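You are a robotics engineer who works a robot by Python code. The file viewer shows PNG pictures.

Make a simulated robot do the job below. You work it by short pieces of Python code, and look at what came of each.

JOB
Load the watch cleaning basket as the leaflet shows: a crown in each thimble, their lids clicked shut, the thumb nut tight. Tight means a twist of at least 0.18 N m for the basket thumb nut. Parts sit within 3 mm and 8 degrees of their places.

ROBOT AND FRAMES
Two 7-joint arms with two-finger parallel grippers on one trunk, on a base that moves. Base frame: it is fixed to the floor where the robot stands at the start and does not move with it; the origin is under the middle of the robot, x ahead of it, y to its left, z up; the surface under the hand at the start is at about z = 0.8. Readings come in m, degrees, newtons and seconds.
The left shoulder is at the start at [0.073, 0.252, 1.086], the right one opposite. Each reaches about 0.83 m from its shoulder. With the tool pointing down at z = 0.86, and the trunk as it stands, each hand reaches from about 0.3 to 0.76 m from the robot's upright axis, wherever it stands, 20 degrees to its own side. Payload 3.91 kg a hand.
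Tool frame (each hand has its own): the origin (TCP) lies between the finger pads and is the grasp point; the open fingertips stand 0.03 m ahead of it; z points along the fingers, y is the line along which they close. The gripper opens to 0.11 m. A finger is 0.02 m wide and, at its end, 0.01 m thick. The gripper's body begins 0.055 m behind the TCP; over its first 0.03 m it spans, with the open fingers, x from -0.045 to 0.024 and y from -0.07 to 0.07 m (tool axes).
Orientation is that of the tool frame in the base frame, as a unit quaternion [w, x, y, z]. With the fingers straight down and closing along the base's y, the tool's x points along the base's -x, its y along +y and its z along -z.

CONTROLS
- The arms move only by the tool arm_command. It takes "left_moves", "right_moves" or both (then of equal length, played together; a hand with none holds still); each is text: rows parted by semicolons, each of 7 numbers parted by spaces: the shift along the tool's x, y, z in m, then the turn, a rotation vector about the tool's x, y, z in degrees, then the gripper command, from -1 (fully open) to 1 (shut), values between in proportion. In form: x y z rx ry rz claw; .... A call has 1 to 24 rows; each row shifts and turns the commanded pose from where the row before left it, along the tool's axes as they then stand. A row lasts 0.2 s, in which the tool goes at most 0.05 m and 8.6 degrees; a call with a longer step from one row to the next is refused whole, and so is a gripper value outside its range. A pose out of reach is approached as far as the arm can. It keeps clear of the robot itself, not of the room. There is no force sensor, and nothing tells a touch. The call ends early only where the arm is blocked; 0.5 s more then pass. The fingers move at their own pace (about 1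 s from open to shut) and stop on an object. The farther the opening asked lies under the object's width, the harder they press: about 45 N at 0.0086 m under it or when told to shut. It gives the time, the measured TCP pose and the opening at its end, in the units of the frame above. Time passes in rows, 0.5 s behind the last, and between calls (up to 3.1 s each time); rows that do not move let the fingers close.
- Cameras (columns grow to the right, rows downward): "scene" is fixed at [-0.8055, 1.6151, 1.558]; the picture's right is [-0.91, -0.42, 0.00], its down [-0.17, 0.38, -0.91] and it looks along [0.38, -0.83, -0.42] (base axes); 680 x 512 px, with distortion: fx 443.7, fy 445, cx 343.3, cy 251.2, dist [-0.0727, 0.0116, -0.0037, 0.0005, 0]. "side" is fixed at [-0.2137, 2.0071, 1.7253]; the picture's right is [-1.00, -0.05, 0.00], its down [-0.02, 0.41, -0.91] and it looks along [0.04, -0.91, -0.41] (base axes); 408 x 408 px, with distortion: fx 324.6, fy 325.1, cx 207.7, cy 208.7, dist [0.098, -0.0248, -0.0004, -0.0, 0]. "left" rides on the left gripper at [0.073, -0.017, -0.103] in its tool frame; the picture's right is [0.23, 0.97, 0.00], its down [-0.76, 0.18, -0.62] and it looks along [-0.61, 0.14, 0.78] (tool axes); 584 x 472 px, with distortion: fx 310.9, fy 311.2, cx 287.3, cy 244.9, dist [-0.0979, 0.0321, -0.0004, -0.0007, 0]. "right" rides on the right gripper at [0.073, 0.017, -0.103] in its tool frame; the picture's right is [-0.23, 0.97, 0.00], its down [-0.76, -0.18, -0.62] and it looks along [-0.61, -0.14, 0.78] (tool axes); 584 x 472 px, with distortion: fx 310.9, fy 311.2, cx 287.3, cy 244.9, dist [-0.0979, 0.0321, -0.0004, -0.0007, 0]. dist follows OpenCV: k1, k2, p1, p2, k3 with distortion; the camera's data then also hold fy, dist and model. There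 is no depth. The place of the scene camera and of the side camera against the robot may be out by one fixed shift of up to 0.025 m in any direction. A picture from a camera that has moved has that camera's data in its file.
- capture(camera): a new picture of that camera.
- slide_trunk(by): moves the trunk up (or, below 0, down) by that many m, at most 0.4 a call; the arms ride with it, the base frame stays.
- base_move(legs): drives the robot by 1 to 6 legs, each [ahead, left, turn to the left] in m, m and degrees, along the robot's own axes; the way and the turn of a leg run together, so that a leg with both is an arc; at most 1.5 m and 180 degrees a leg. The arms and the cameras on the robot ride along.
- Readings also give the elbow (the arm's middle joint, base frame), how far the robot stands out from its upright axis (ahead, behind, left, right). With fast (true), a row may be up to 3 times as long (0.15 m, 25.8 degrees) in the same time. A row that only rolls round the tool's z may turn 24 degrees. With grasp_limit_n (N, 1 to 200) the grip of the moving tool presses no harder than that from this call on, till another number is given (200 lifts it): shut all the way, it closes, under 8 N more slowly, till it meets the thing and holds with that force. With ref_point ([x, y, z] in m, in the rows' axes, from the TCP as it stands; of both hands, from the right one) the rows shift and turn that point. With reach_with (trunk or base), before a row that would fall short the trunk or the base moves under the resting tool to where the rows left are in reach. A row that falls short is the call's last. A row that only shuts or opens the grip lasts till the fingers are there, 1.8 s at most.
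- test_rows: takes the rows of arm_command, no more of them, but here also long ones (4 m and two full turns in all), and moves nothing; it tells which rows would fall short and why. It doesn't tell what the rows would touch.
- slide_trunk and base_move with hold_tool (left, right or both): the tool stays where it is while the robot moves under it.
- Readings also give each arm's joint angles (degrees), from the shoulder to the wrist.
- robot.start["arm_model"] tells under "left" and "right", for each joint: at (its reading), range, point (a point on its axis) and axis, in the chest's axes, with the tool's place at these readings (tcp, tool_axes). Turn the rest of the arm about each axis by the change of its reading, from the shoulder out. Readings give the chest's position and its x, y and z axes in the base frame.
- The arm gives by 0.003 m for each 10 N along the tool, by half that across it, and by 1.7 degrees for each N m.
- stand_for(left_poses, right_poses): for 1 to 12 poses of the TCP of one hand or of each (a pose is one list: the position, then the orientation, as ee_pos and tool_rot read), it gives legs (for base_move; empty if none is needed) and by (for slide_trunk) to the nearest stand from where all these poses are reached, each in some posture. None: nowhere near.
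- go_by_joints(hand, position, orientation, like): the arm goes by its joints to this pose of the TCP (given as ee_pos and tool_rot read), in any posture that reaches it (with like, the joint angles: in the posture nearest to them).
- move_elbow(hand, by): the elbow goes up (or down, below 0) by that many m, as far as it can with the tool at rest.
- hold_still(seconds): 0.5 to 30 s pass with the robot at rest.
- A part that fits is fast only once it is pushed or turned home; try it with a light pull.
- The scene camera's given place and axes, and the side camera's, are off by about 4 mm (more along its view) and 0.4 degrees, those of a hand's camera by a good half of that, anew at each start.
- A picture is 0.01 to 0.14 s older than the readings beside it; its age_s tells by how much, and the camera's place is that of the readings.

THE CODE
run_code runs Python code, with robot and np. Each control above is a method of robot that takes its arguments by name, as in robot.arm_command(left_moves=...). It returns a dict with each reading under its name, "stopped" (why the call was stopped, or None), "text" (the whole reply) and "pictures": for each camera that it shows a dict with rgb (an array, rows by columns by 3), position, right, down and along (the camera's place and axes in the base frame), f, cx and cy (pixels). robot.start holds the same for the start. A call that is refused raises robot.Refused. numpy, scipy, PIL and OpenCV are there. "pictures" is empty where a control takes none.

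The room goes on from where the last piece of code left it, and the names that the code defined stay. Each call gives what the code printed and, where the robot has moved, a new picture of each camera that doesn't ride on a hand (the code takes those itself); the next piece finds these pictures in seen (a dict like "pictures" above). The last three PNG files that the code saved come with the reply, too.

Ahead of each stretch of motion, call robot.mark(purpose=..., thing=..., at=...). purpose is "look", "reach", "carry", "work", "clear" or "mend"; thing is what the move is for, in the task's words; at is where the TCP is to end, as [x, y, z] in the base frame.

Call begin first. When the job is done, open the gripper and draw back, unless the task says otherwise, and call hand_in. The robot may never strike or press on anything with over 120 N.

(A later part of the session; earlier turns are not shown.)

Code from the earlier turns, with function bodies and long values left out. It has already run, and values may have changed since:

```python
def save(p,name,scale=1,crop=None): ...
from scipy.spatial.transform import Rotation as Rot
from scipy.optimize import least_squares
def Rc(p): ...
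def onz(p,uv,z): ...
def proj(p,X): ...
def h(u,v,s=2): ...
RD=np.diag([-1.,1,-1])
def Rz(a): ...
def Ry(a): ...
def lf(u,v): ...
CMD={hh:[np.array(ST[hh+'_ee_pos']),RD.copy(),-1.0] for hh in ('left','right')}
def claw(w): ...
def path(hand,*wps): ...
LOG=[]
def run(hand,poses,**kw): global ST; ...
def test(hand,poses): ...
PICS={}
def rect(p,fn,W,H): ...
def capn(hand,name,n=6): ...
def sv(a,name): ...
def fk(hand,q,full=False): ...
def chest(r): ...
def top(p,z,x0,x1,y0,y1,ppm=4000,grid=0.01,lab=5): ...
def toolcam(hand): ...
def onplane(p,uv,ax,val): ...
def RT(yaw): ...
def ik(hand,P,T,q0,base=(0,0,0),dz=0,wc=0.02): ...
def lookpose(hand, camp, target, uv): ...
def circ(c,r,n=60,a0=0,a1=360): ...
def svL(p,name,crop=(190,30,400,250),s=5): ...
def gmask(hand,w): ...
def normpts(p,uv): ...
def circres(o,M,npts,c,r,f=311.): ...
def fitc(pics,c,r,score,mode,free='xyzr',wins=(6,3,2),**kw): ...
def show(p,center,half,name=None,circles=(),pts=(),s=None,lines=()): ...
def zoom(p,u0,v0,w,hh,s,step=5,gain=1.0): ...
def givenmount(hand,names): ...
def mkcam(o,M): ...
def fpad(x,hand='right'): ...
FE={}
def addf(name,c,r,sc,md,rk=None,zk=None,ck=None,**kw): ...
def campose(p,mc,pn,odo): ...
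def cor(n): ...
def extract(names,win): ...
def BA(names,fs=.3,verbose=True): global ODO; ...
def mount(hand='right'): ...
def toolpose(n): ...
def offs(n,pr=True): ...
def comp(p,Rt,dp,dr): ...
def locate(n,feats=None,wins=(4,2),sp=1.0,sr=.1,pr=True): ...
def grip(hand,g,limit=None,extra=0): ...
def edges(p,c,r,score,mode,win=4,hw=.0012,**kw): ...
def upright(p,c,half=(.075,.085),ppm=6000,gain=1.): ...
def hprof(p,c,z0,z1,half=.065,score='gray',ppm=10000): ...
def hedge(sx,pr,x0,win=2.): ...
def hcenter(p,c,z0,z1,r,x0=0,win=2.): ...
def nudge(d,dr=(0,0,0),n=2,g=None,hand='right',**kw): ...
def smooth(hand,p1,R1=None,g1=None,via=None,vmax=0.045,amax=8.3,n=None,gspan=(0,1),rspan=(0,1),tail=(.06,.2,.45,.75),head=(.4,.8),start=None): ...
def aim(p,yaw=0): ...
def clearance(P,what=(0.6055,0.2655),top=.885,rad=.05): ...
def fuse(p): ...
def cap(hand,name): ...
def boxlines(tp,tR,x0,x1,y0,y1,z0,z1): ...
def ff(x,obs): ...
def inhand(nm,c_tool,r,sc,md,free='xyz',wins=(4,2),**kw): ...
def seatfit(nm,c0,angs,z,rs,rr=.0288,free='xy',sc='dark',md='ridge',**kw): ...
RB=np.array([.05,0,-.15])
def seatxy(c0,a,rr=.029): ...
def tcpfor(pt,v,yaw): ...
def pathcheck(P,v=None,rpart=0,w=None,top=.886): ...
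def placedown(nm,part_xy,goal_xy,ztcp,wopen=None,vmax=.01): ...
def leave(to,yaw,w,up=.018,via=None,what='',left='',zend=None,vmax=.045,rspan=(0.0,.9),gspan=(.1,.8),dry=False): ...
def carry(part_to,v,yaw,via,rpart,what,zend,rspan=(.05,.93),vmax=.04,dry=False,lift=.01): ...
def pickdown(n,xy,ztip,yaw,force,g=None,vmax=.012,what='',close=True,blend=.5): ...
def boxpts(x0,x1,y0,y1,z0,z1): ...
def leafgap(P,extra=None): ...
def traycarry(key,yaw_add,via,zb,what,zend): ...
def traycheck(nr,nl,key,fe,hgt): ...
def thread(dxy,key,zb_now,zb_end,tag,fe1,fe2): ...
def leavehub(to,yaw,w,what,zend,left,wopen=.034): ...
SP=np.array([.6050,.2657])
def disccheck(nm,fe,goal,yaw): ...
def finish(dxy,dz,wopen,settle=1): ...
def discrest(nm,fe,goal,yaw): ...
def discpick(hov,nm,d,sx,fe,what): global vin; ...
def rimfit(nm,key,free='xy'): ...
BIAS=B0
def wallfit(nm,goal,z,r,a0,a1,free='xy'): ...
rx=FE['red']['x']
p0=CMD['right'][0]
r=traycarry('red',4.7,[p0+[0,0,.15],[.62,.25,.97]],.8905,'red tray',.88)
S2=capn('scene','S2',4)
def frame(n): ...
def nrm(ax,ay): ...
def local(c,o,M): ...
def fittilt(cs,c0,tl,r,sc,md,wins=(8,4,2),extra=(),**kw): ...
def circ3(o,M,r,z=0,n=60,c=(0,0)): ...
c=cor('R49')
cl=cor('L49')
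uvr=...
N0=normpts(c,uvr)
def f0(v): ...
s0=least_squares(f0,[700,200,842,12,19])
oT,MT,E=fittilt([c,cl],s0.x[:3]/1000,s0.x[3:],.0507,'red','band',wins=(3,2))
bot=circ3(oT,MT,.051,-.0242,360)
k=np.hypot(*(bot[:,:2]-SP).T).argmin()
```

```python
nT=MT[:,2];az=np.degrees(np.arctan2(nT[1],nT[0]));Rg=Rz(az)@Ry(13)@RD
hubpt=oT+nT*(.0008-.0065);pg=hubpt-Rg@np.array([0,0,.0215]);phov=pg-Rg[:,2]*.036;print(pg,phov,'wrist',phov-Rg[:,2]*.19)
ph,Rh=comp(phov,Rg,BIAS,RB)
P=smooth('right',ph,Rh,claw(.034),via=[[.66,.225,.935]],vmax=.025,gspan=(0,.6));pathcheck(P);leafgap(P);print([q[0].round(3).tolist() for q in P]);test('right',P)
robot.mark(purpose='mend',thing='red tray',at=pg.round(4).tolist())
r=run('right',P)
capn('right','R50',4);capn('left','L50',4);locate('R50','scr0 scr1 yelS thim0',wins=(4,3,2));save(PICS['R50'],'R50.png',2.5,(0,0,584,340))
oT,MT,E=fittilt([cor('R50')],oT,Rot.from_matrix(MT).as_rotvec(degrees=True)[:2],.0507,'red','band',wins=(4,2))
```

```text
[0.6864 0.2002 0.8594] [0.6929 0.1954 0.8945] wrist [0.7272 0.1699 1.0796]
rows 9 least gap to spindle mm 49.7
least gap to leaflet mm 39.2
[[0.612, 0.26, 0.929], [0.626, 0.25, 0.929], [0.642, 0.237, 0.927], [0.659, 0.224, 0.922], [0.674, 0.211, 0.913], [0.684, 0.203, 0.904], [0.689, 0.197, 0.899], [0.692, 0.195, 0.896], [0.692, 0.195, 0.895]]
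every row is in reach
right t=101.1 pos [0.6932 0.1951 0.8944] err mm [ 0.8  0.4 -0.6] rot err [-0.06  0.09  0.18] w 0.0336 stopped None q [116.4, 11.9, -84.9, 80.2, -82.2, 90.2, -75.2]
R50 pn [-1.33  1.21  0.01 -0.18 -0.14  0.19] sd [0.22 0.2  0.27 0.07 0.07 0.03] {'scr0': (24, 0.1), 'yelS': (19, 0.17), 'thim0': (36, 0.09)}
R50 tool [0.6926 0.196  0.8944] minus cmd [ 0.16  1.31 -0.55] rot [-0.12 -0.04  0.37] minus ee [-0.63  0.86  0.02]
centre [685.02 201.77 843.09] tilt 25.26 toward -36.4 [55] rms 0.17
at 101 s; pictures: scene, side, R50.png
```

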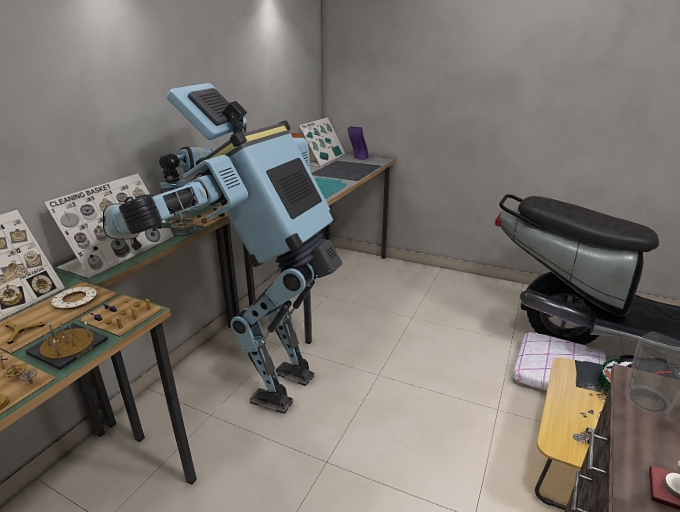

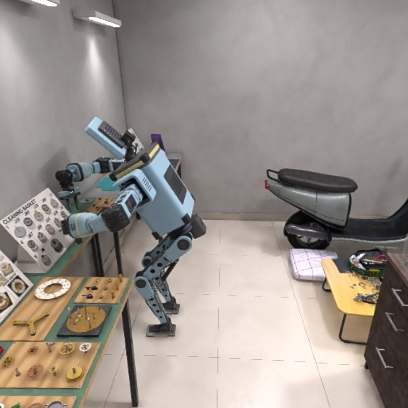

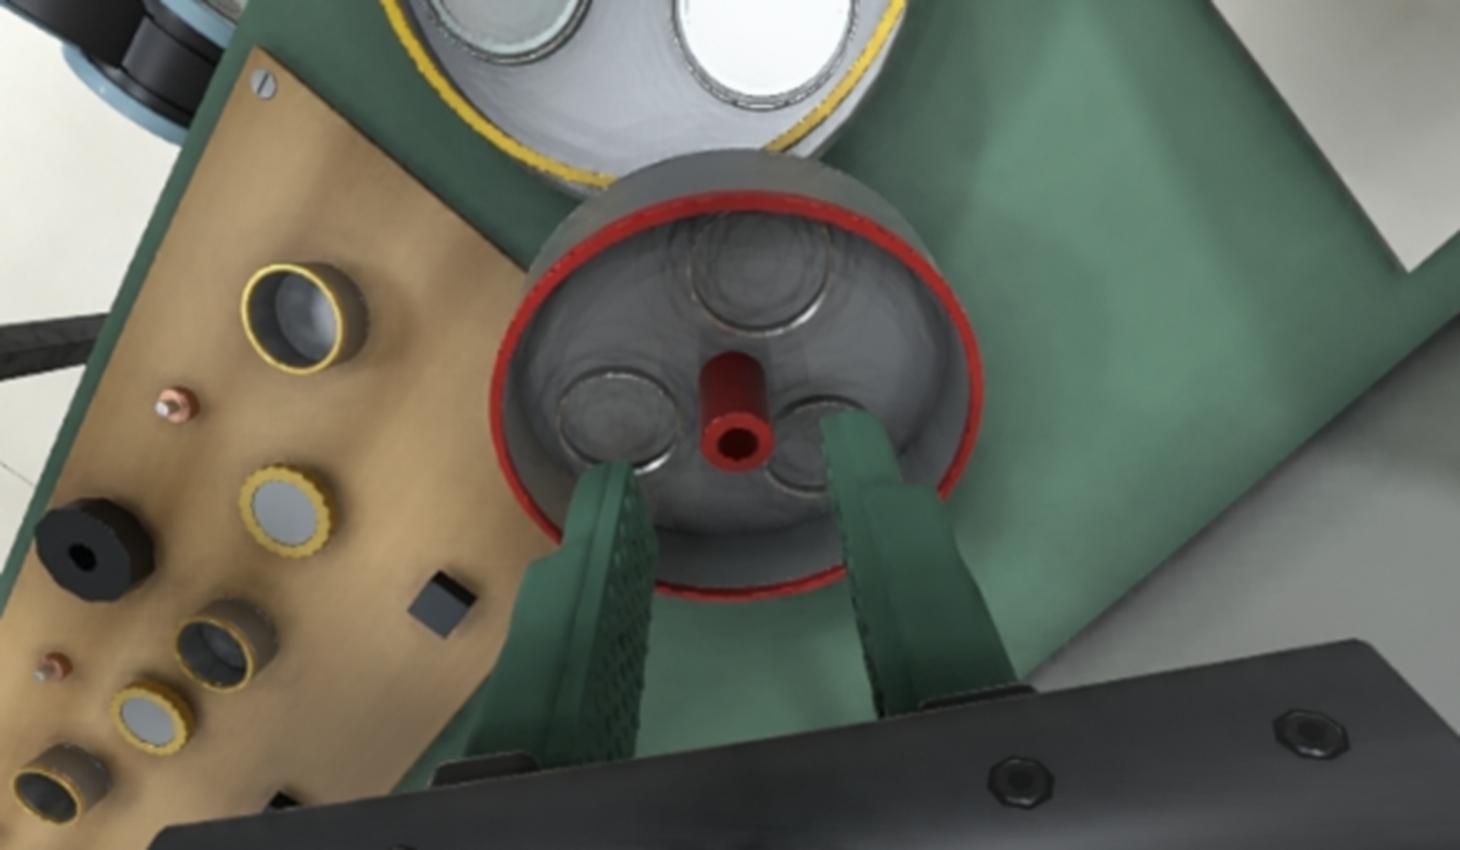

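```python
def seats_local(nm,o,M,angs,z=-.0205,rs=.0143,sc='dark'):
    q=local(cor(nm),o,M);out=[]
    for a in angs:
        try:
            f=fitc([q],[.029*np.cos(np.radians(a)),.029*np.sin(np.radians(a)),z],rs,sc,'ridge',free='xy',wins=(6,3,2),thr=2);d=f[0][:2]
            out.append(np.degrees(np.arctan2(d[1],d[0]))%360);print('seat r %.1f ang %.1f'%(np.hypot(*d)*1000,out[-1]),len(f[1][0]),round(f[2],2))
        except Exception as e: print(e)
    return out
q=local(cor('R50'),oT,MT)
for uv in((760,268),(617,418),(822,443)):
    d=onz(q,h(*uv,2.5),-.02);print(np.hypot(*d[:2]),np.degrees(np.arctan2(d[1],d[0]))%360)
a0=np.degrees(np.arctan2(*onz(q,h(760,268,2.5),-.02)[1::-1]))
sa=seats_local('R50',oT,MT,(a0,a0+120,a0+240))
nT=MT[:,2];hubpt=oT+nT*(.0008-.0065);pg=hubpt-Rg@np.array([0,0,.0215])
dp,dr=offs('R50',False);p,Rc_=comp(pg,Rg,dp*.6+BIAS*.4,dr*.5+RB*.5);p0=CMD['right'][0]
P=smooth('right',p,Rc_,claw(.028),via=[p-Rg[:,2]*.025],vmax=.012,tail=(.1,.4),head=(.6,))
r=run('right',P)
capn('right','R51',3);locate('R51','scr0 yelS thim0 lid0');o1,M1,E=fittilt([cor('R51')],oT,Rot.from_matrix(MT).as_rotvec(degrees=True)[:2],.0507,'red','band',wins=(4,2));tp,tR=toolpose('R51')
v=tR.T@(o1+M1[:,2]*(.0008-.0065)-tp);print('hub point in tool',(v*1000).round(2),'axis in tool',tR.T@M1[:,2])
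assert abs(v[1])<.002 and abs(v[0])<.003
r=grip('right',1.0,30)
capn('right','R52',3);locate('R52','scr0 yelS thim0 lid0');o1,M1,E=fittilt([cor('R52')],oT,Rot.from_matrix(MT).as_rotvec(degrees=True)[:2],.0507,'red','band',wins=(4,2));tp,tR=toolpose('R52')
save(PICS['R52'],'R52.png',2.5,(0,0,584,340));sa=seats_local('R52',o1,M1,(a0,a0+120,a0+240))
```

```text
0.029185328338116545 120.32425432781105
0.028487155849974556 236.91473824300164
0.02819938451808683 3.886478022535743
seat r 29.5 ang 121.0 54 0.41
seat r 28.5 ang 238.9 54 0.36
seat r 28.7 ang 1.8 33 0.17
right t=102.5 pos [0.6872 0.1988 0.8598] err mm [ 0.5 -0.5  0.4] rot err [-0.1   0.07 -0.15] w 0.028 stopped None q [113.4, 11.6, -86.7, 80.7, -84.9, 87.3, -74.6]
R51 pn [-1.45  1.09 -1.18 -0.25 -0.18  0.2 ] sd [0.15 0.11 0.19 0.05 0.06 0.02] {'scr0': (24, 0.09), 'yelS': (19, 0.16), 'thim0': (36, 0.09), 'lid0': (36, 0.09)}
R51 tool [0.6869 0.2002 0.8593] minus cmd [ 0.2   0.92 -0.15] rot [-0.42 -0.14  0.11] minus ee [-0.34  1.39 -0.53]
centre [684.95 201.61 843.12] tilt 24.83 toward -35.6 [50] rms 0.27
hub point in tool [-0.02  0.05 21.84] axis in tool [-0.2105  0.0035 -0.9776]
right t=103.5 pos [0.6872 0.1988 0.8598] err mm [ 0.5 -0.5  0.4] rot err [-0.21  0.11 -0.14] w 0.0142 stopped None q [113.4, 11.6, -86.7, 80.7, -84.9, 87.3, -74.6]
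R52 pn [-1.44  1.07 -1.23 -0.23 -0.18  0.2 ] sd [0.15 0.11 0.19 0.05 0.06 0.02] {'scr0': (24, 0.15), 'yelS': (19, 0.08), 'thim0': (36, 0.08), 'lid0': (36, 0.09)}
R52 tool [0.6869 0.2002 0.8592] minus cmd [ 0.21  0.97 -0.2 ] rot [-0.42 -0.14  0.11] minus ee [-0.33  1.44 -0.59]
centre [684.95 201.63 843.25] tilt 24.93 toward -34.9 [53] rms 0.29
seat r 29.4 ang 125.7 53 0.65
seat r 28.1 ang 244.2 32 0.5
seat r 28.8 ang 7.6 24 0.31
at 104 s; pictures: scene, side, R52.png
```

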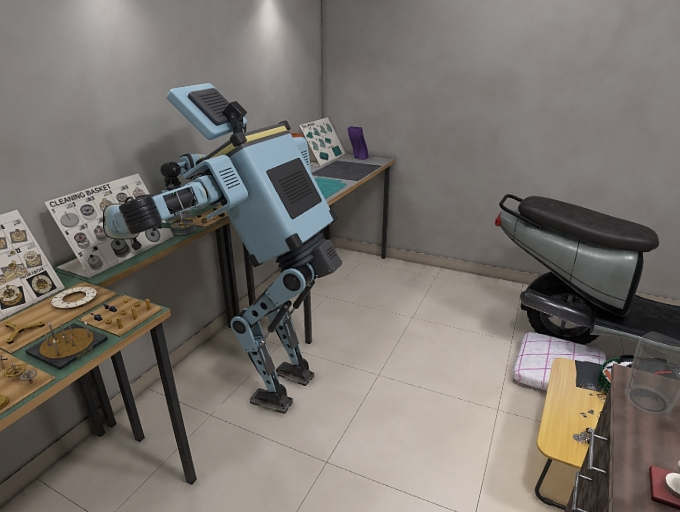

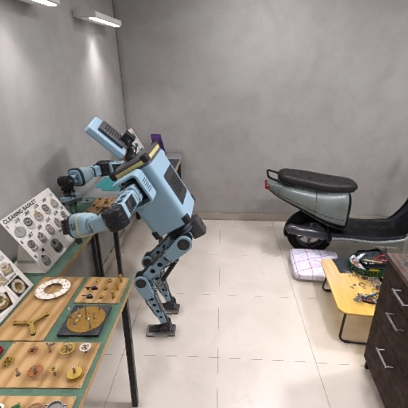

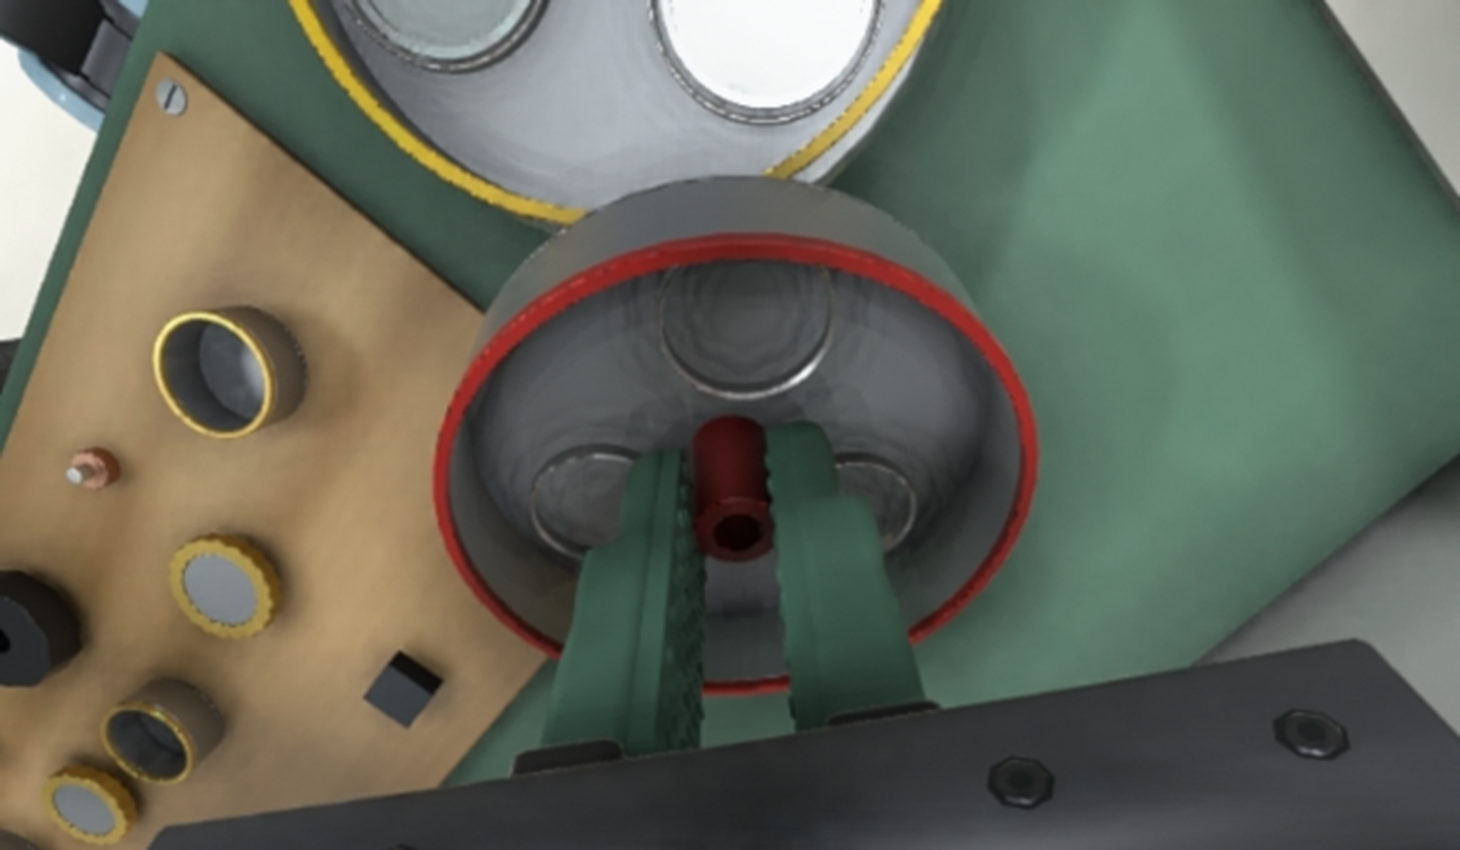

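```python
def heldstate(nm,o,M):
    tp,tR=toolpose(nm);return tR.T@(o-tp),tR.T@M
vT,MTt=heldstate('R52',o1,M1)
Rtar=Rz(-5.5)@M1.T@tR;print(Rot.from_matrix(Rtar@RD.T).as_euler('ZYX',degrees=True))
HG=.0242
pt=np.r_[SP,.891+HG]-Rtar@vT;ph,Rh=comp(pt,Rtar,np.array([.0005,.0005,-.0003]),np.array([.08,-.05,-.1]))
p0,Rm,g=CMD['right'];P0=[(p0+[0,0,.005],Rm,g),(p0+[.001,-.001,.018],Rm,g)]
P=P0+smooth('right',ph,Rh,via=[p0+[0,0,.115],[.62,.253,.965]],start=P0[-1],head=(.8,),vmax=.022,rspan=(0,.55),tail=(.05,.15,.35,.7))
for q in P:
    B=circ3(q[0]+q[1]@vT,q[1]@MTt,.052,-HG,90);d=np.hypot(*(B[:,:2]-SP).T);cen=q[0]+q[1]@vT
    print(q[0].round(3),'lowest %.3f'%B[:,2].min(),'edge to spindle %.3f at z %.3f'%(d.min(),B[d.argmin(),2]))
leafgap(P);test('right',P)
```

```text
[-42.1155 -12.2426   0.5105]
[0.687 0.199 0.864] lowest 0.804 edge to spindle 0.045 at z 0.849
[0.688 0.198 0.877] lowest 0.817 edge to spindle 0.047 at z 0.862
[0.687 0.199 0.894] lowest 0.837 edge to spindle 0.047 at z 0.874
[0.683 0.202 0.914] lowest 0.862 edge to spindle 0.045 at z 0.888
[0.676 0.208 0.933] lowest 0.885 edge to spindle 0.038 at z 0.901
[0.664 0.218 0.947] lowest 0.904 edge to spindle 0.026 at z 0.910
[0.648 0.23  0.954] lowest 0.914 edge to spindle 0.009 at z 0.914
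[0.632 0.243 0.954] lowest 0.914 edge to spindle 0.012 at z 0.914
[0.617 0.256 0.947] lowest 0.908 edge to spindle 0.032 at z 0.908
[0.607 0.263 0.939] lowest 0.900 edge to spindle 0.044 at z 0.900
[0.603 0.267 0.934] lowest 0.894 edge to spindle 0.049 at z 0.895
[0.601 0.268 0.932] lowest 0.892 edge to spindle 0.051 at z 0.892
[0.601 0.268 0.931] lowest 0.891 edge to spindle 0.051 at z 0.891
least gap to leaflet mm 51.8
every row is in reach
at 104 s; pictures: scene, side
```

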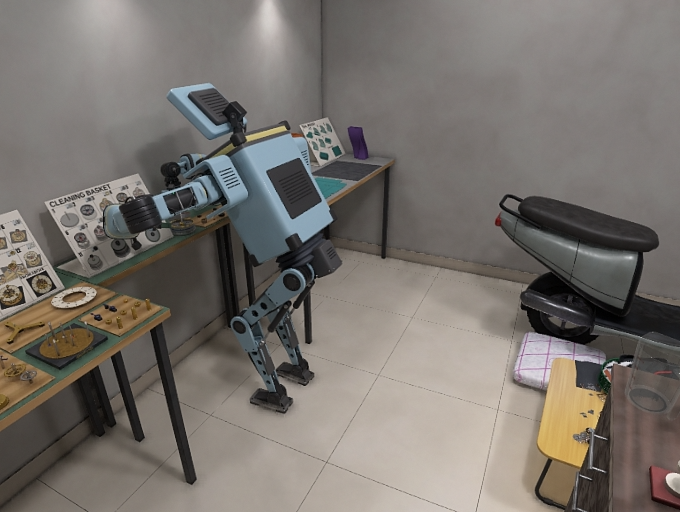

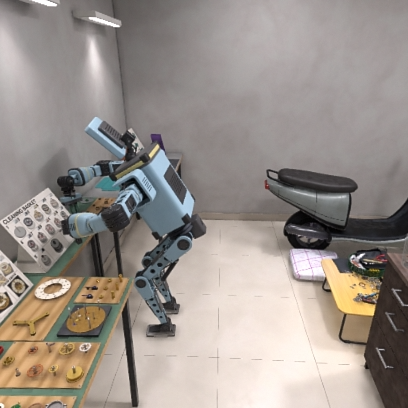

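```python
robot.mark(purpose='carry',thing='red tray',at=[.601,.268,.881])
r=run('right',P)
capn('right','R53',4);capn('left','L53',4);save(PICS['R53'],'R53.png',2.5,(0,0,584,340))
sv(upright(cor('L53'),[SP[0],SP[1],.875])[0],'b.png')
```

```text
right t=106.4 pos [0.6022 0.2691 0.9295] err mm [ 1.2  1.  -1.5] rot err [ 0.09  0.2  -0.25] w 0.0142 stopped None q [128.1, -3.5, -91.7, 94.1, -91.0, 96.3, -40.8]
at 106 s; pictures: scene, side, R53.png, b.png
```

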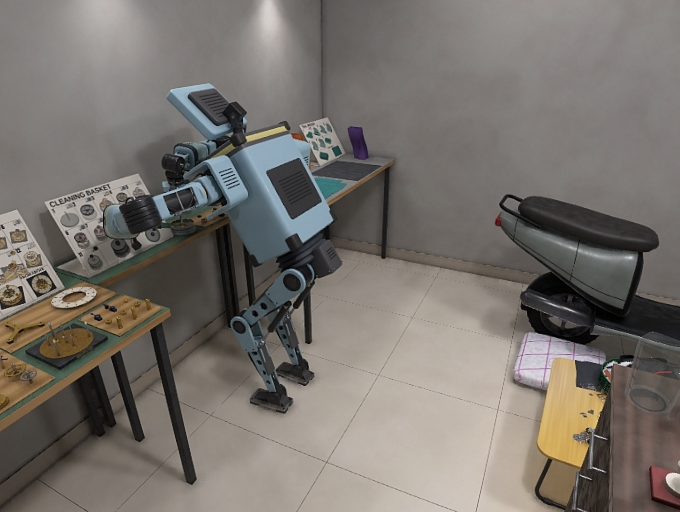

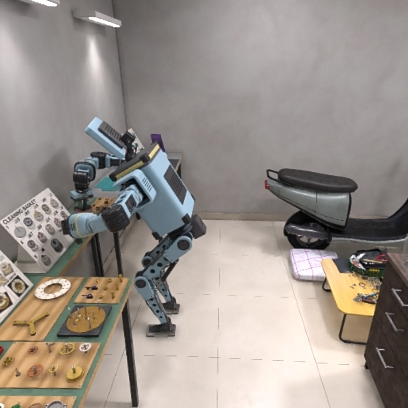

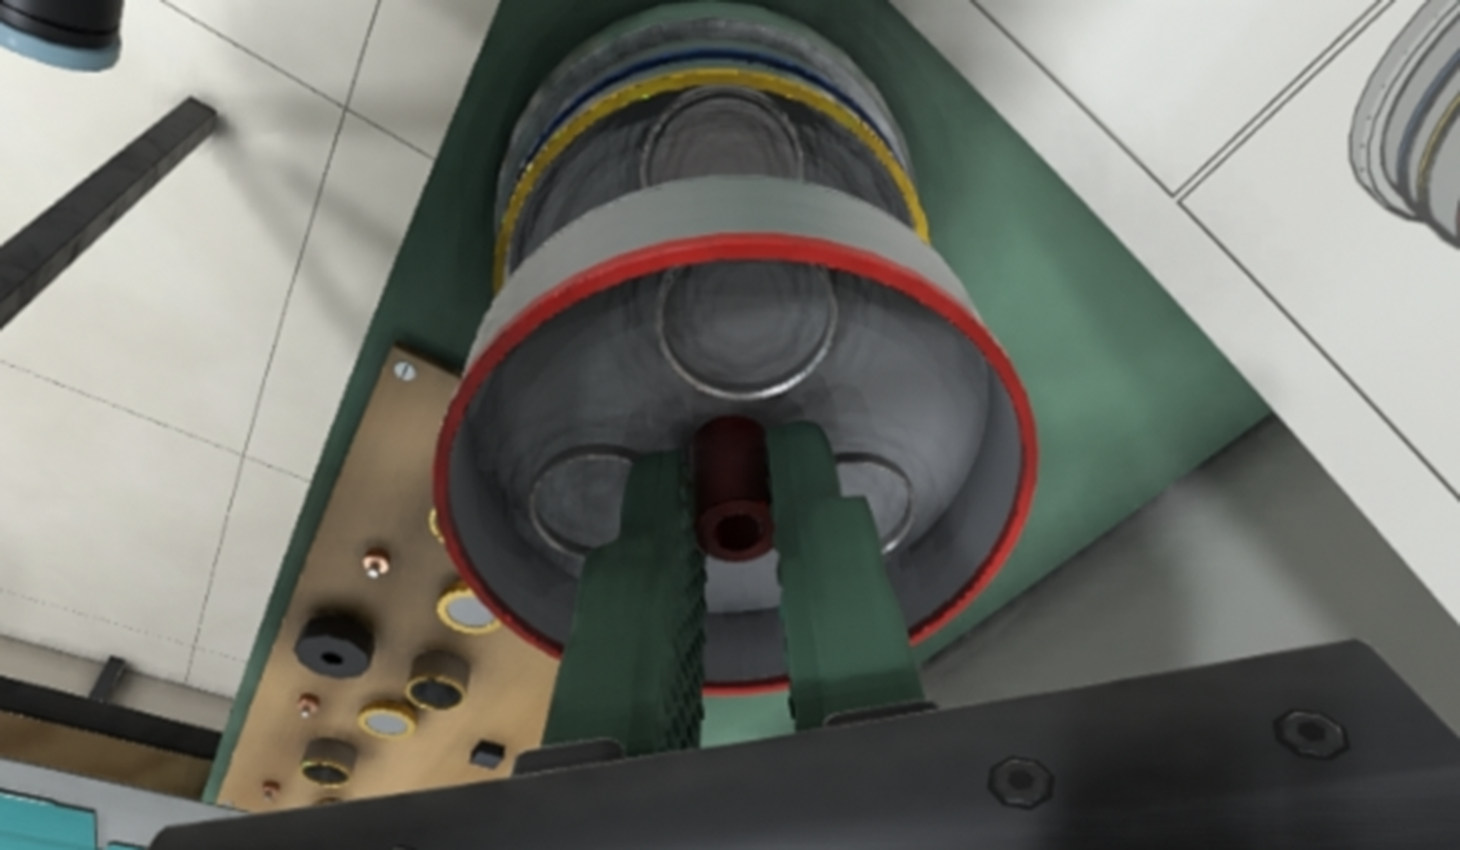

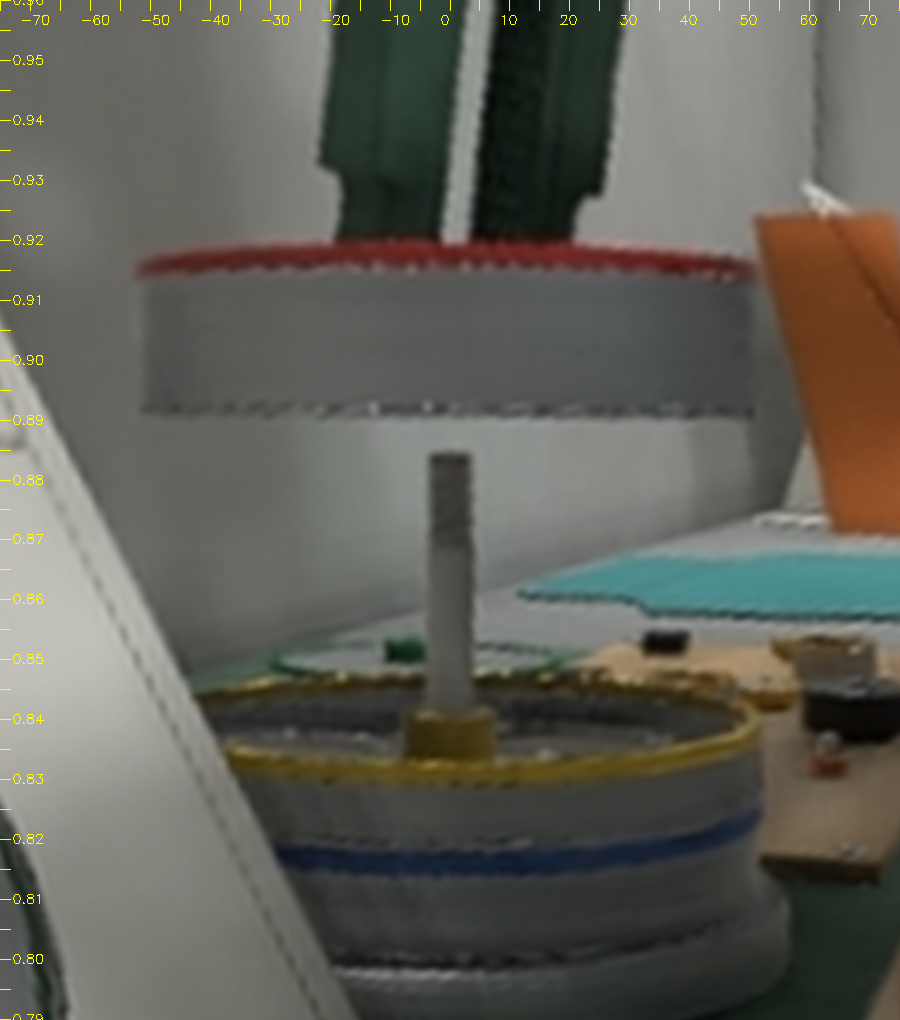

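```python
rimfit('R49','yelS');print('blue',fitc([cor('R49')],FE['blueS']['x'][:3],.0507,'blue','ridge',free='xy',a0=150,a1=210,wins=(2,))[0])
def basefit(nm,a0,a1):
    o=fitc([cor(nm)],[.605,.2657,.8055],.056,'R','out',free='xy',wins=(3,2),a0=a0,a1=a1);print(nm,'base',o[0],len(o[1][0]),round(o[2],2))
basefit('R49',130,230);locate('R28',pr=False);basefit('R28',130,230)
def redcheck(nr,nl,fe):
    locate(nr,fe,wins=(4,3,2));tp,tR=toolpose(nr);Mg=tR@MTt
    tl=Rot.align_vectors([Mg[:,2]],[[0,0,1]])[0].as_rotvec(degrees=True)[:2]
    o,M,E=fittilt([cor(nr)],tp+tR@vT,tl,.0507,'red','band',wins=(3,2));b=o-M[:,2]*HG
    print('tilt vec',Rot.from_matrix(M).as_rotvec(degrees=True).round(2),'bottom',b,'minus spindle',((b[:2]-SP)*1000).round(2),'slip',((tR.T@(o-tp)-vT)*1000).round(2))
    cl=cor(nl);zt=min(.883,b[2]-.003);a=hcenter(cl,SP,zt-.011,zt,3.7);w1=hcenter(cl,SP,b[2]+.003,b[2]+.009,51.);w2=hcenter(cl,SP,b[2]+.014,b[2]+.021,51.);e=upright(cl,[SP[0],SP[1],.87])[1]
    print('side: spindle',*a,'| wall low',*w1,'| wall high',*w2,'| offset',round(w1[0]-a[0],2),'right cam',round((b[:2]-SP)@e[:2]*1000,2));return o,M,b
FE['yelS']['x'][:2]=rimfit('R49','yelS')[:2]
o,M,b=redcheck('R53','L53','scr0 yelS thim1 lid1 thim2');basefit('R53',90,190)
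sa=seats_local('R53',o,M,(0,120,240))
```

```text
R49 yelS rim [0.6055 0.2654 0.8399 0.0507] shift mm [ 0.54 -0.34  0.  ] 60 0.14
blue [0.6044 0.2651 0.8272 0.0507]
R49 base [0.6053 0.2655 0.8055 0.056 ] 54 0.24
R28 base [0.6053 0.2653 0.8055 0.056 ] 60 0.25
R49 yelS rim [0.6055 0.2654 0.8399 0.0507] shift mm [ 0.54 -0.34  0.  ] 60 0.14
R53 pn [-0.34  0.04 -0.52 -0.09 -0.07 -0.04] sd [0.25 0.13 0.29 0.05 0.08 0.03] {'scr0': (24, 0.11), 'yelS': (31, 0.14), 'thim1': (24, 0.08), 'lid1': (36, 0.43)}
R53 tool [0.6025 0.2684 0.9291] minus cmd [ 1.53  0.3  -1.89] rot [ 0.05  0.07 -0.22] minus ee [ 0.31 -0.67 -0.42]
centre [606.1  265.45 913.89] tilt 0.55 toward 156.6 [52] rms 0.18
tilt vec [-0.22 -0.51  0.  ] bottom [0.6063 0.2654 0.8897] minus spindle [ 1.31 -0.34] slip [-0.15  0.05 -0.26]
side: spindle 0.1 3.5 7.26 7.31 | wall low -0.4 50.6 1.78 0.46 | wall high -0.25 50.85 1.66 1.59 | offset -0.5 right cam -1.14
R53 base [0.6052 0.2657 0.8055 0.056 ] 55 0.28
seat r 27.7 ang 2.4 32 0.37
seat r 29.8 ang 120.3 54 0.75
seat r 28.1 ang 238.1 29 0.36
at 106 s; pictures: none, as the robot has not moved
```

```python
def adjust(nm,ref,d,dr,n=3):
    tp,tR=toolpose(nm);Rd=Rot.from_rotvec(dr,degrees=True).as_matrix();dd=(np.array(ref)+Rd@(tp-ref)-tp)*1000+np.array(d)
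    return nudge(dd,dr,n=n)
r=adjust('R53',b,[-.8,.3,-3.2],(.2,.5,0))
capn('right','R54',4);capn('left','L54',4);o,M,b=redcheck('R54','L54','scr0 yelS thim1 lid1 thim2')
sv(upright(cor('L54'),[SP[0],SP[1],.875])[0],'b.png')
```

```text
right t=107.3 pos [0.6016 0.2687 0.9259] err mm [ 1.1  0.4 -1.9] rot err [-0.11 -0.3  -0.25] w 0.0142 stopped None q [127.9, -3.6, -91.9, 94.3, -91.2, 96.1, -40.5]
R54 pn [-0.63  0.18 -0.01 -0.04 -0.1  -0.01] sd [0.25 0.13 0.27 0.05 0.08 0.03] {'scr0': (24, 0.11), 'yelS': (30, 0.13), 'thim1': (23, 0.11), 'lid1': (36, 0.46)}
R54 tool [0.6014 0.2689 0.9265] minus cmd [ 0.84  0.65 -1.27] rot [-0.15 -0.43 -0.18] minus ee [-0.24  0.25  0.64]
centre [604.94 265.97 911.35] tilt 0.57 toward 156.4 [51] rms 0.17
tilt vec [-0.23 -0.52  0.  ] bottom [0.6052 0.2659 0.8871] minus spindle [0.16 0.17] slip [-0.15  0.04 -0.26]
side: spindle 0.15 3.55 7.79 7.88 | wall low 0.7 51.0 1.98 0.61 | wall high 0.75 50.75 1.5 1.58 | offset 0.55 right cam -0.21
at 107 s; pictures: scene, side, b.png
```

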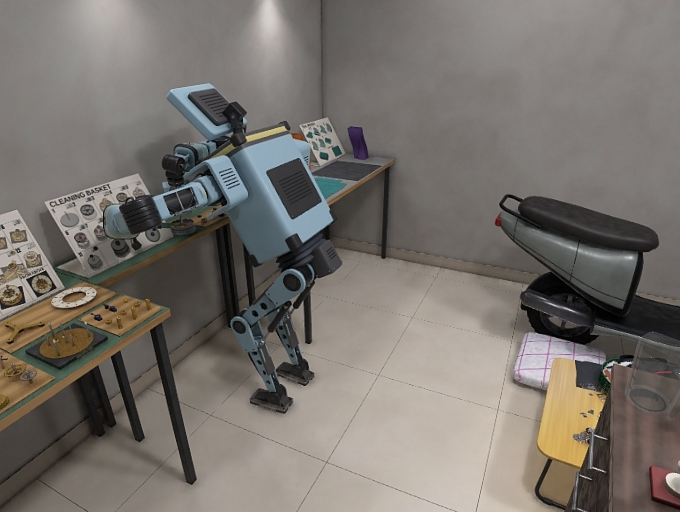

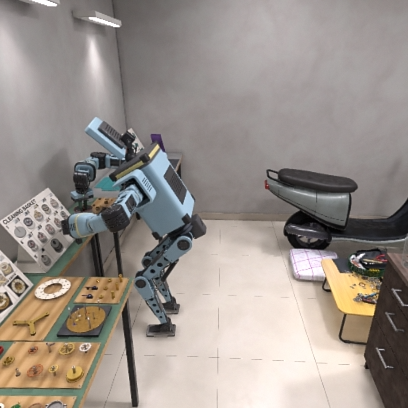

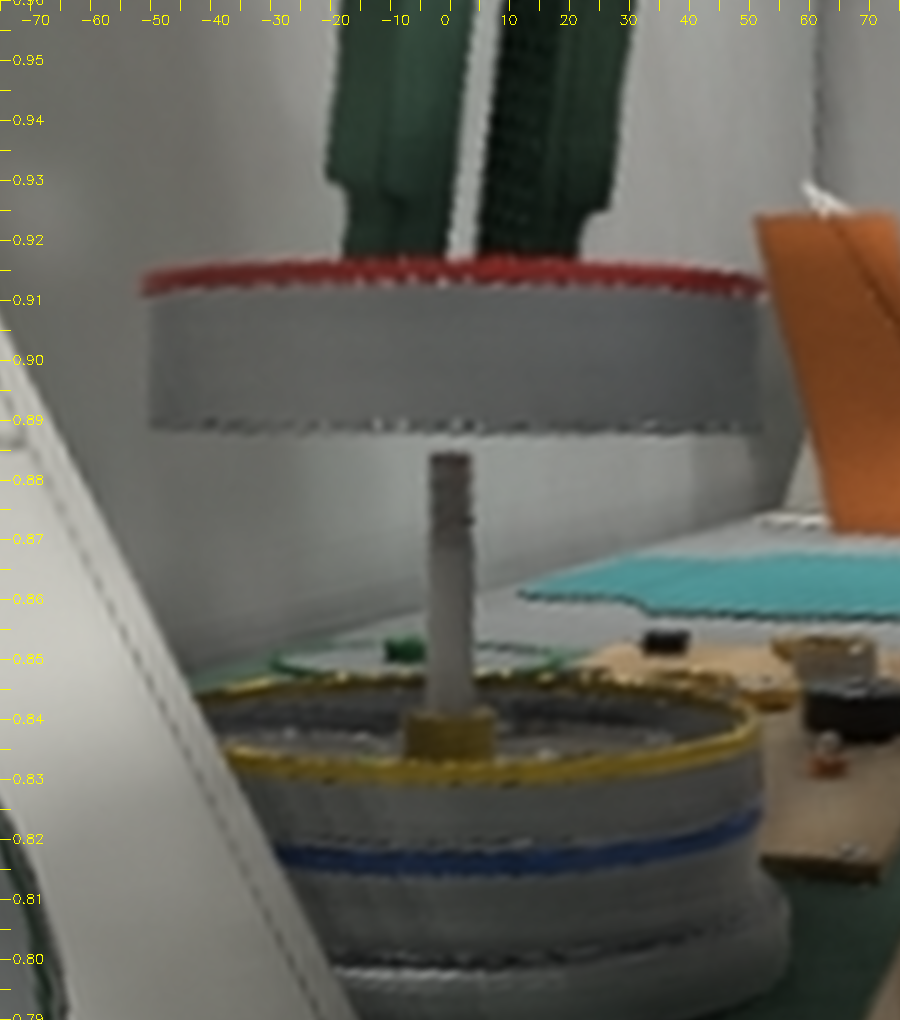

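```python
p,Rm,g=CMD['right'];Rm2=Rot.from_rotvec([.1,.25,0],degrees=True).as_matrix()@Rm;d=np.array([.0005,-.0002,0])
r=run('right',path('right',dict(p=p+d+[0,0,-.001],R=Rm2,n=1),dict(p=p+d+[0,0,-.008],n=2)))
capn('right','R55',3);dp,dr=locate('R55','scr0 yelS thim1 lid1',pr=False);tp,tR=toolpose('R55')
o,M,E=fittilt([cor('R55')],tp+tR@vT,[0,0],.0507,'red','band',wins=(3,2));slip=tR.T@(o-tp)-vT;print(dp*1000,slip*1000)
assert dp[2]<.0005 and np.linalg.norm(slip)<.0012
b=o-M[:,2]*HG;p1=CMD['right'][0];dd=np.r_[(SP+[.0003,0]-(o[:2]+b[:2])/2)*.7,.8402-b[2]];print(dd)
r=run('right',smooth('right',p1+dd,via=[p1+np.r_[dd[:2],-.005]],vmax=.011,tail=(.1,.35,.7)))
capn('right','R56',3);capn('left','L56',3);locate('R56','scr0 thim1 lid1 thim0 lid0');tp,tR=toolpose('R56')
o,M,E=fittilt([cor('R56')],tp+tR@vT,[0,0],.0507,'red','band',wins=(3,2));print('slip',(tR.T@(o-tp)-vT)*1000)
sv(upright(cor('L56'),[SP[0],SP[1],.86],(.075,.06),8000)[0],'b.png');save(PICS['R56'],'a.png',2.5,(0,0,584,340))
```

```text
right t=108.2 pos [0.6014 0.2687 0.9204] err mm [0.4 0.6 0.6] rot err [ 0.03  0.11 -0.12] w 0.0142 stopped None q [127.0, -3.4, -92.3, 94.1, -91.6, 95.4, -40.8]
centre [605.26 265.8  903.42] tilt 0.17 toward -34.7 [51] rms 0.17
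[ 0.8179  0.6171 -1.0789] [-0.1624  0.0414 -0.1858]
[ 0.     -0.0001 -0.039 ]
right t=109.8 pos [0.6025 0.2682 0.8805] err mm [ 1.4  0.2 -0.3] rot err [-0.01 -0.   -0.12] w 0.0142 stopped None q [123.7, -3.6, -95.7, 94.2, -95.1, 92.6, -40.1]
R56 pn [-0.24  0.42  0.05 -0.03 -0.03 -0.03] sd [0.33 0.28 0.43 0.08 0.09 0.06] {'scr0': (24, 0.16), 'thim0': (36, 0.09), 'lid0': (36, 0.25)}
R56 tool [0.602  0.2689 0.8808] minus cmd [0.93 0.86 0.02] rot [-0.06 -0.   -0.21] minus ee [-0.5   0.67  0.31]
centre [605.33 265.96 865.49] tilt 0.16 toward -60.0 [53] rms 0.15
slip [-0.0735  0.0064 -0.1882]
at 110 s; pictures: scene, side, b.png, a.png
```

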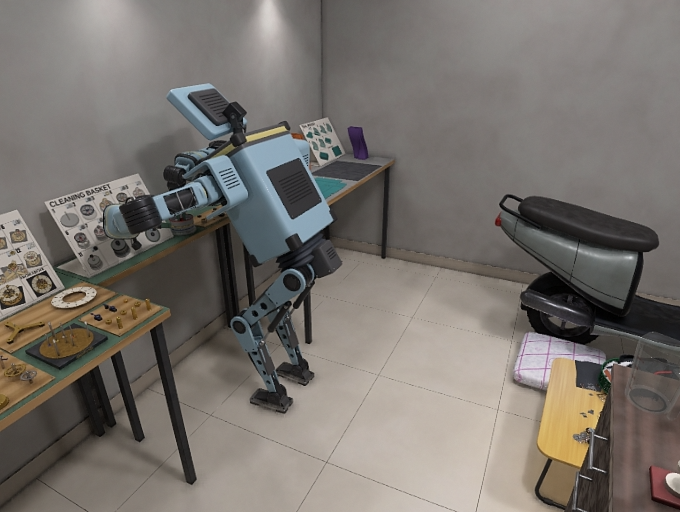

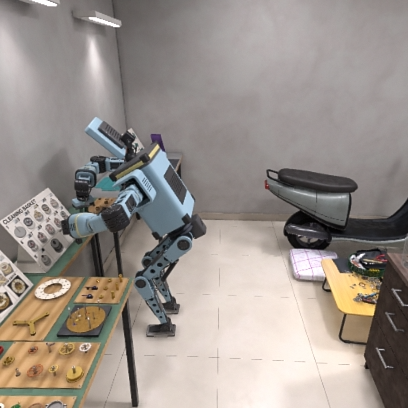

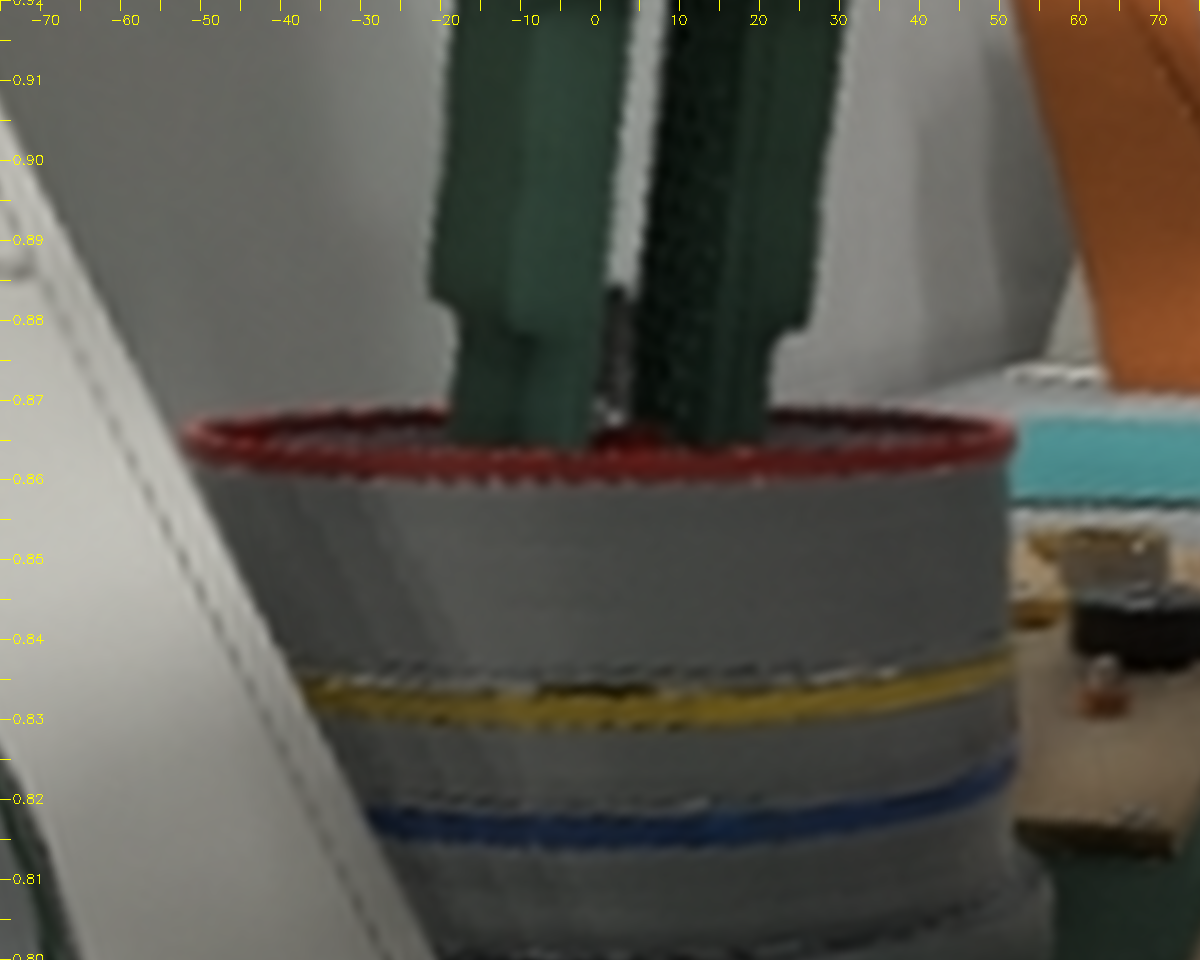

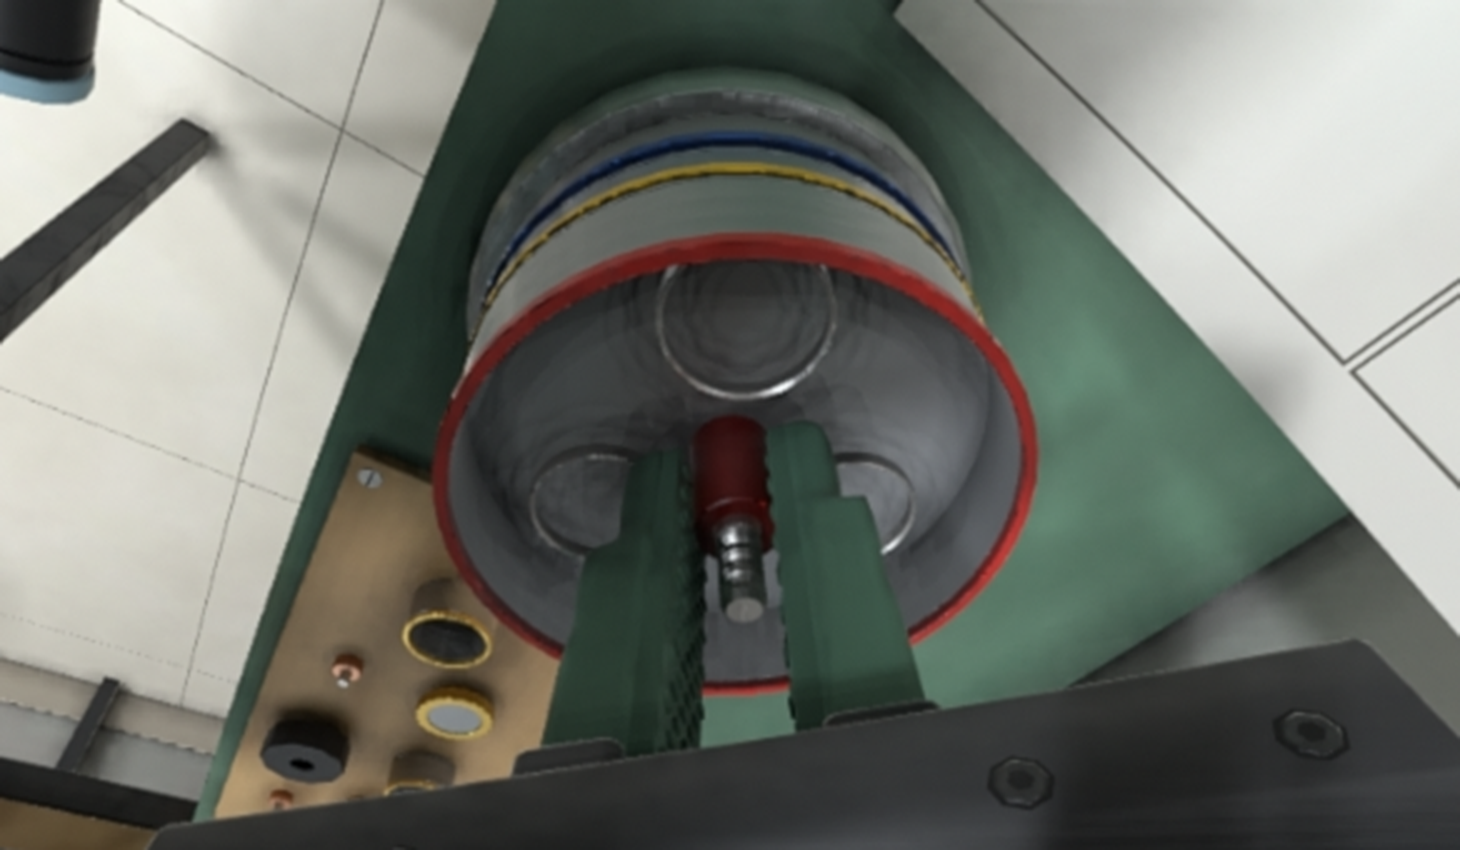

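```python
p,Rm,g=CMD['right'];p2=p+[0,0,-.0008]
r=run('right',[(p2,Rm,g),(p2,Rm,g)])
t0_=FE['thim0']['x'];go=claw(.034)
robot.mark(purpose='clear',thing='red tray',at=[.601,.268,.925])
r=run('right',[(p2,Rm,go)])
capn('right','R57',3);locate('R57','scr0 thim0 lid0');addf('redS',[.6053,.2659,.8648],.0507,'red','band',rk='rim');FE['redS']['x']=rimfit('R57','redS','xyz')
ph,Rh=aim([t0_[0]-.002,t0_[1],.864],0)
P=[(p2+[0,0,.012],Rm,go),(p2+[0,0,.036],Rm,go)]
P+=smooth('right',ph,Rh,claw(.038),via=[np.r_[p2[:2],.965],[ph[0],ph[1]+.01,.96]],start=P[-1],head=(.8,),vmax=.035,gspan=(.2,.8),rspan=(.05,.85))
gap=pathcheck(P);leafgap(P);print([q[0].round(3).tolist() for q in P]);assert gap>.003
robot.mark(purpose='reach',thing='first thimble',at=[round(ph[0],4),round(ph[1],4),.839]);r=run('right',P)
capn('right','R58',3);capn('left','L58',3);locate('R58','thim0 thim1 lid0 lid1 scr0 scr1');save(PICS['R58'],'R58.png',2.5,(0,0,584,340));sv(upright(cor('L58'),[SP[0],SP[1],.86],(.075,.06),8000)[0],'b.png')
```

```text
right t=110.3 pos [0.6024 0.2682 0.8802] err mm [1.3 0.2 0.2] rot err [-0.05 -0.11 -0.12] w 0.0142 stopped None q [123.7, -3.8, -95.8, 94.1, -95.1, 92.7, -40.1]
right t=110.9 pos [0.6011 0.2689 0.8799] err mm [ 0.   0.9 -0.1] rot err [-0.05 -0.11 -0.12] w 0.0344 stopped None q [123.7, -3.8, -95.9, 94.1, -95.2, 92.7, -40.0]
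R57 pn [ 0.27  0.16 -0.54 -0.04 -0.04 -0.07] sd [0.32 0.28 0.44 0.08 0.09 0.05] {'scr0': (24, 0.12), 'thim0': (27, 0.07), 'lid0': (17, 0.1)}
R57 tool [0.6022 0.2687 0.8792] minus cmd [ 1.17  0.66 -0.79] rot [-0.31 -0.09 -0.35] minus ee [ 1.14 -0.23 -0.69]
R57 redS rim [0.6052 0.266  0.8648 0.0507] shift mm [-0.06  0.11  0.01] 47 0.28
rows 12 least gap to spindle mm 10.9
least gap to leaflet mm 32.4
[[0.601, 0.268, 0.892], [0.601, 0.268, 0.916], [0.6, 0.261, 0.934], [0.597, 0.239, 0.946], [0.593, 0.214, 0.945], [0.59, 0.191, 0.936], [0.587, 0.171, 0.921], [0.585, 0.157, 0.9], [0.584, 0.15, 0.882], [0.584, 0.148, 0.871], [0.584, 0.147, 0.866], [0.584, 0.147, 0.864]]
right t=113.7 pos [0.5844 0.1484 0.8639] err mm [ 0.2  1.4 -0.6] rot err [ 0.28 -0.11 -0.26] w 0.0383 stopped None q [117.3, 22.0, -92.5, 115.3, -94.5, 87.7, -86.4]
R58 pn [-0.16 -0.08  0.06 -0.07 -0.06 -0.05] sd [0.23 0.15 0.17 0.05 0.09 0.02] {'thim0': (36, 0.06), 'thim1': (31, 0.11), 'lid0': (9, 0.06), 'lid1': (36, 0.06), 'scr0': (24, 0.13)}
R58 tool [0.5845 0.1479 0.8639] minus cmd [ 0.26  0.88 -0.64] rot [ 0.23 -0.08 -0.29] minus ee [ 0.1  -0.49 -0.04]
at 114 s; pictures: scene, side, R58.png, b.png
```

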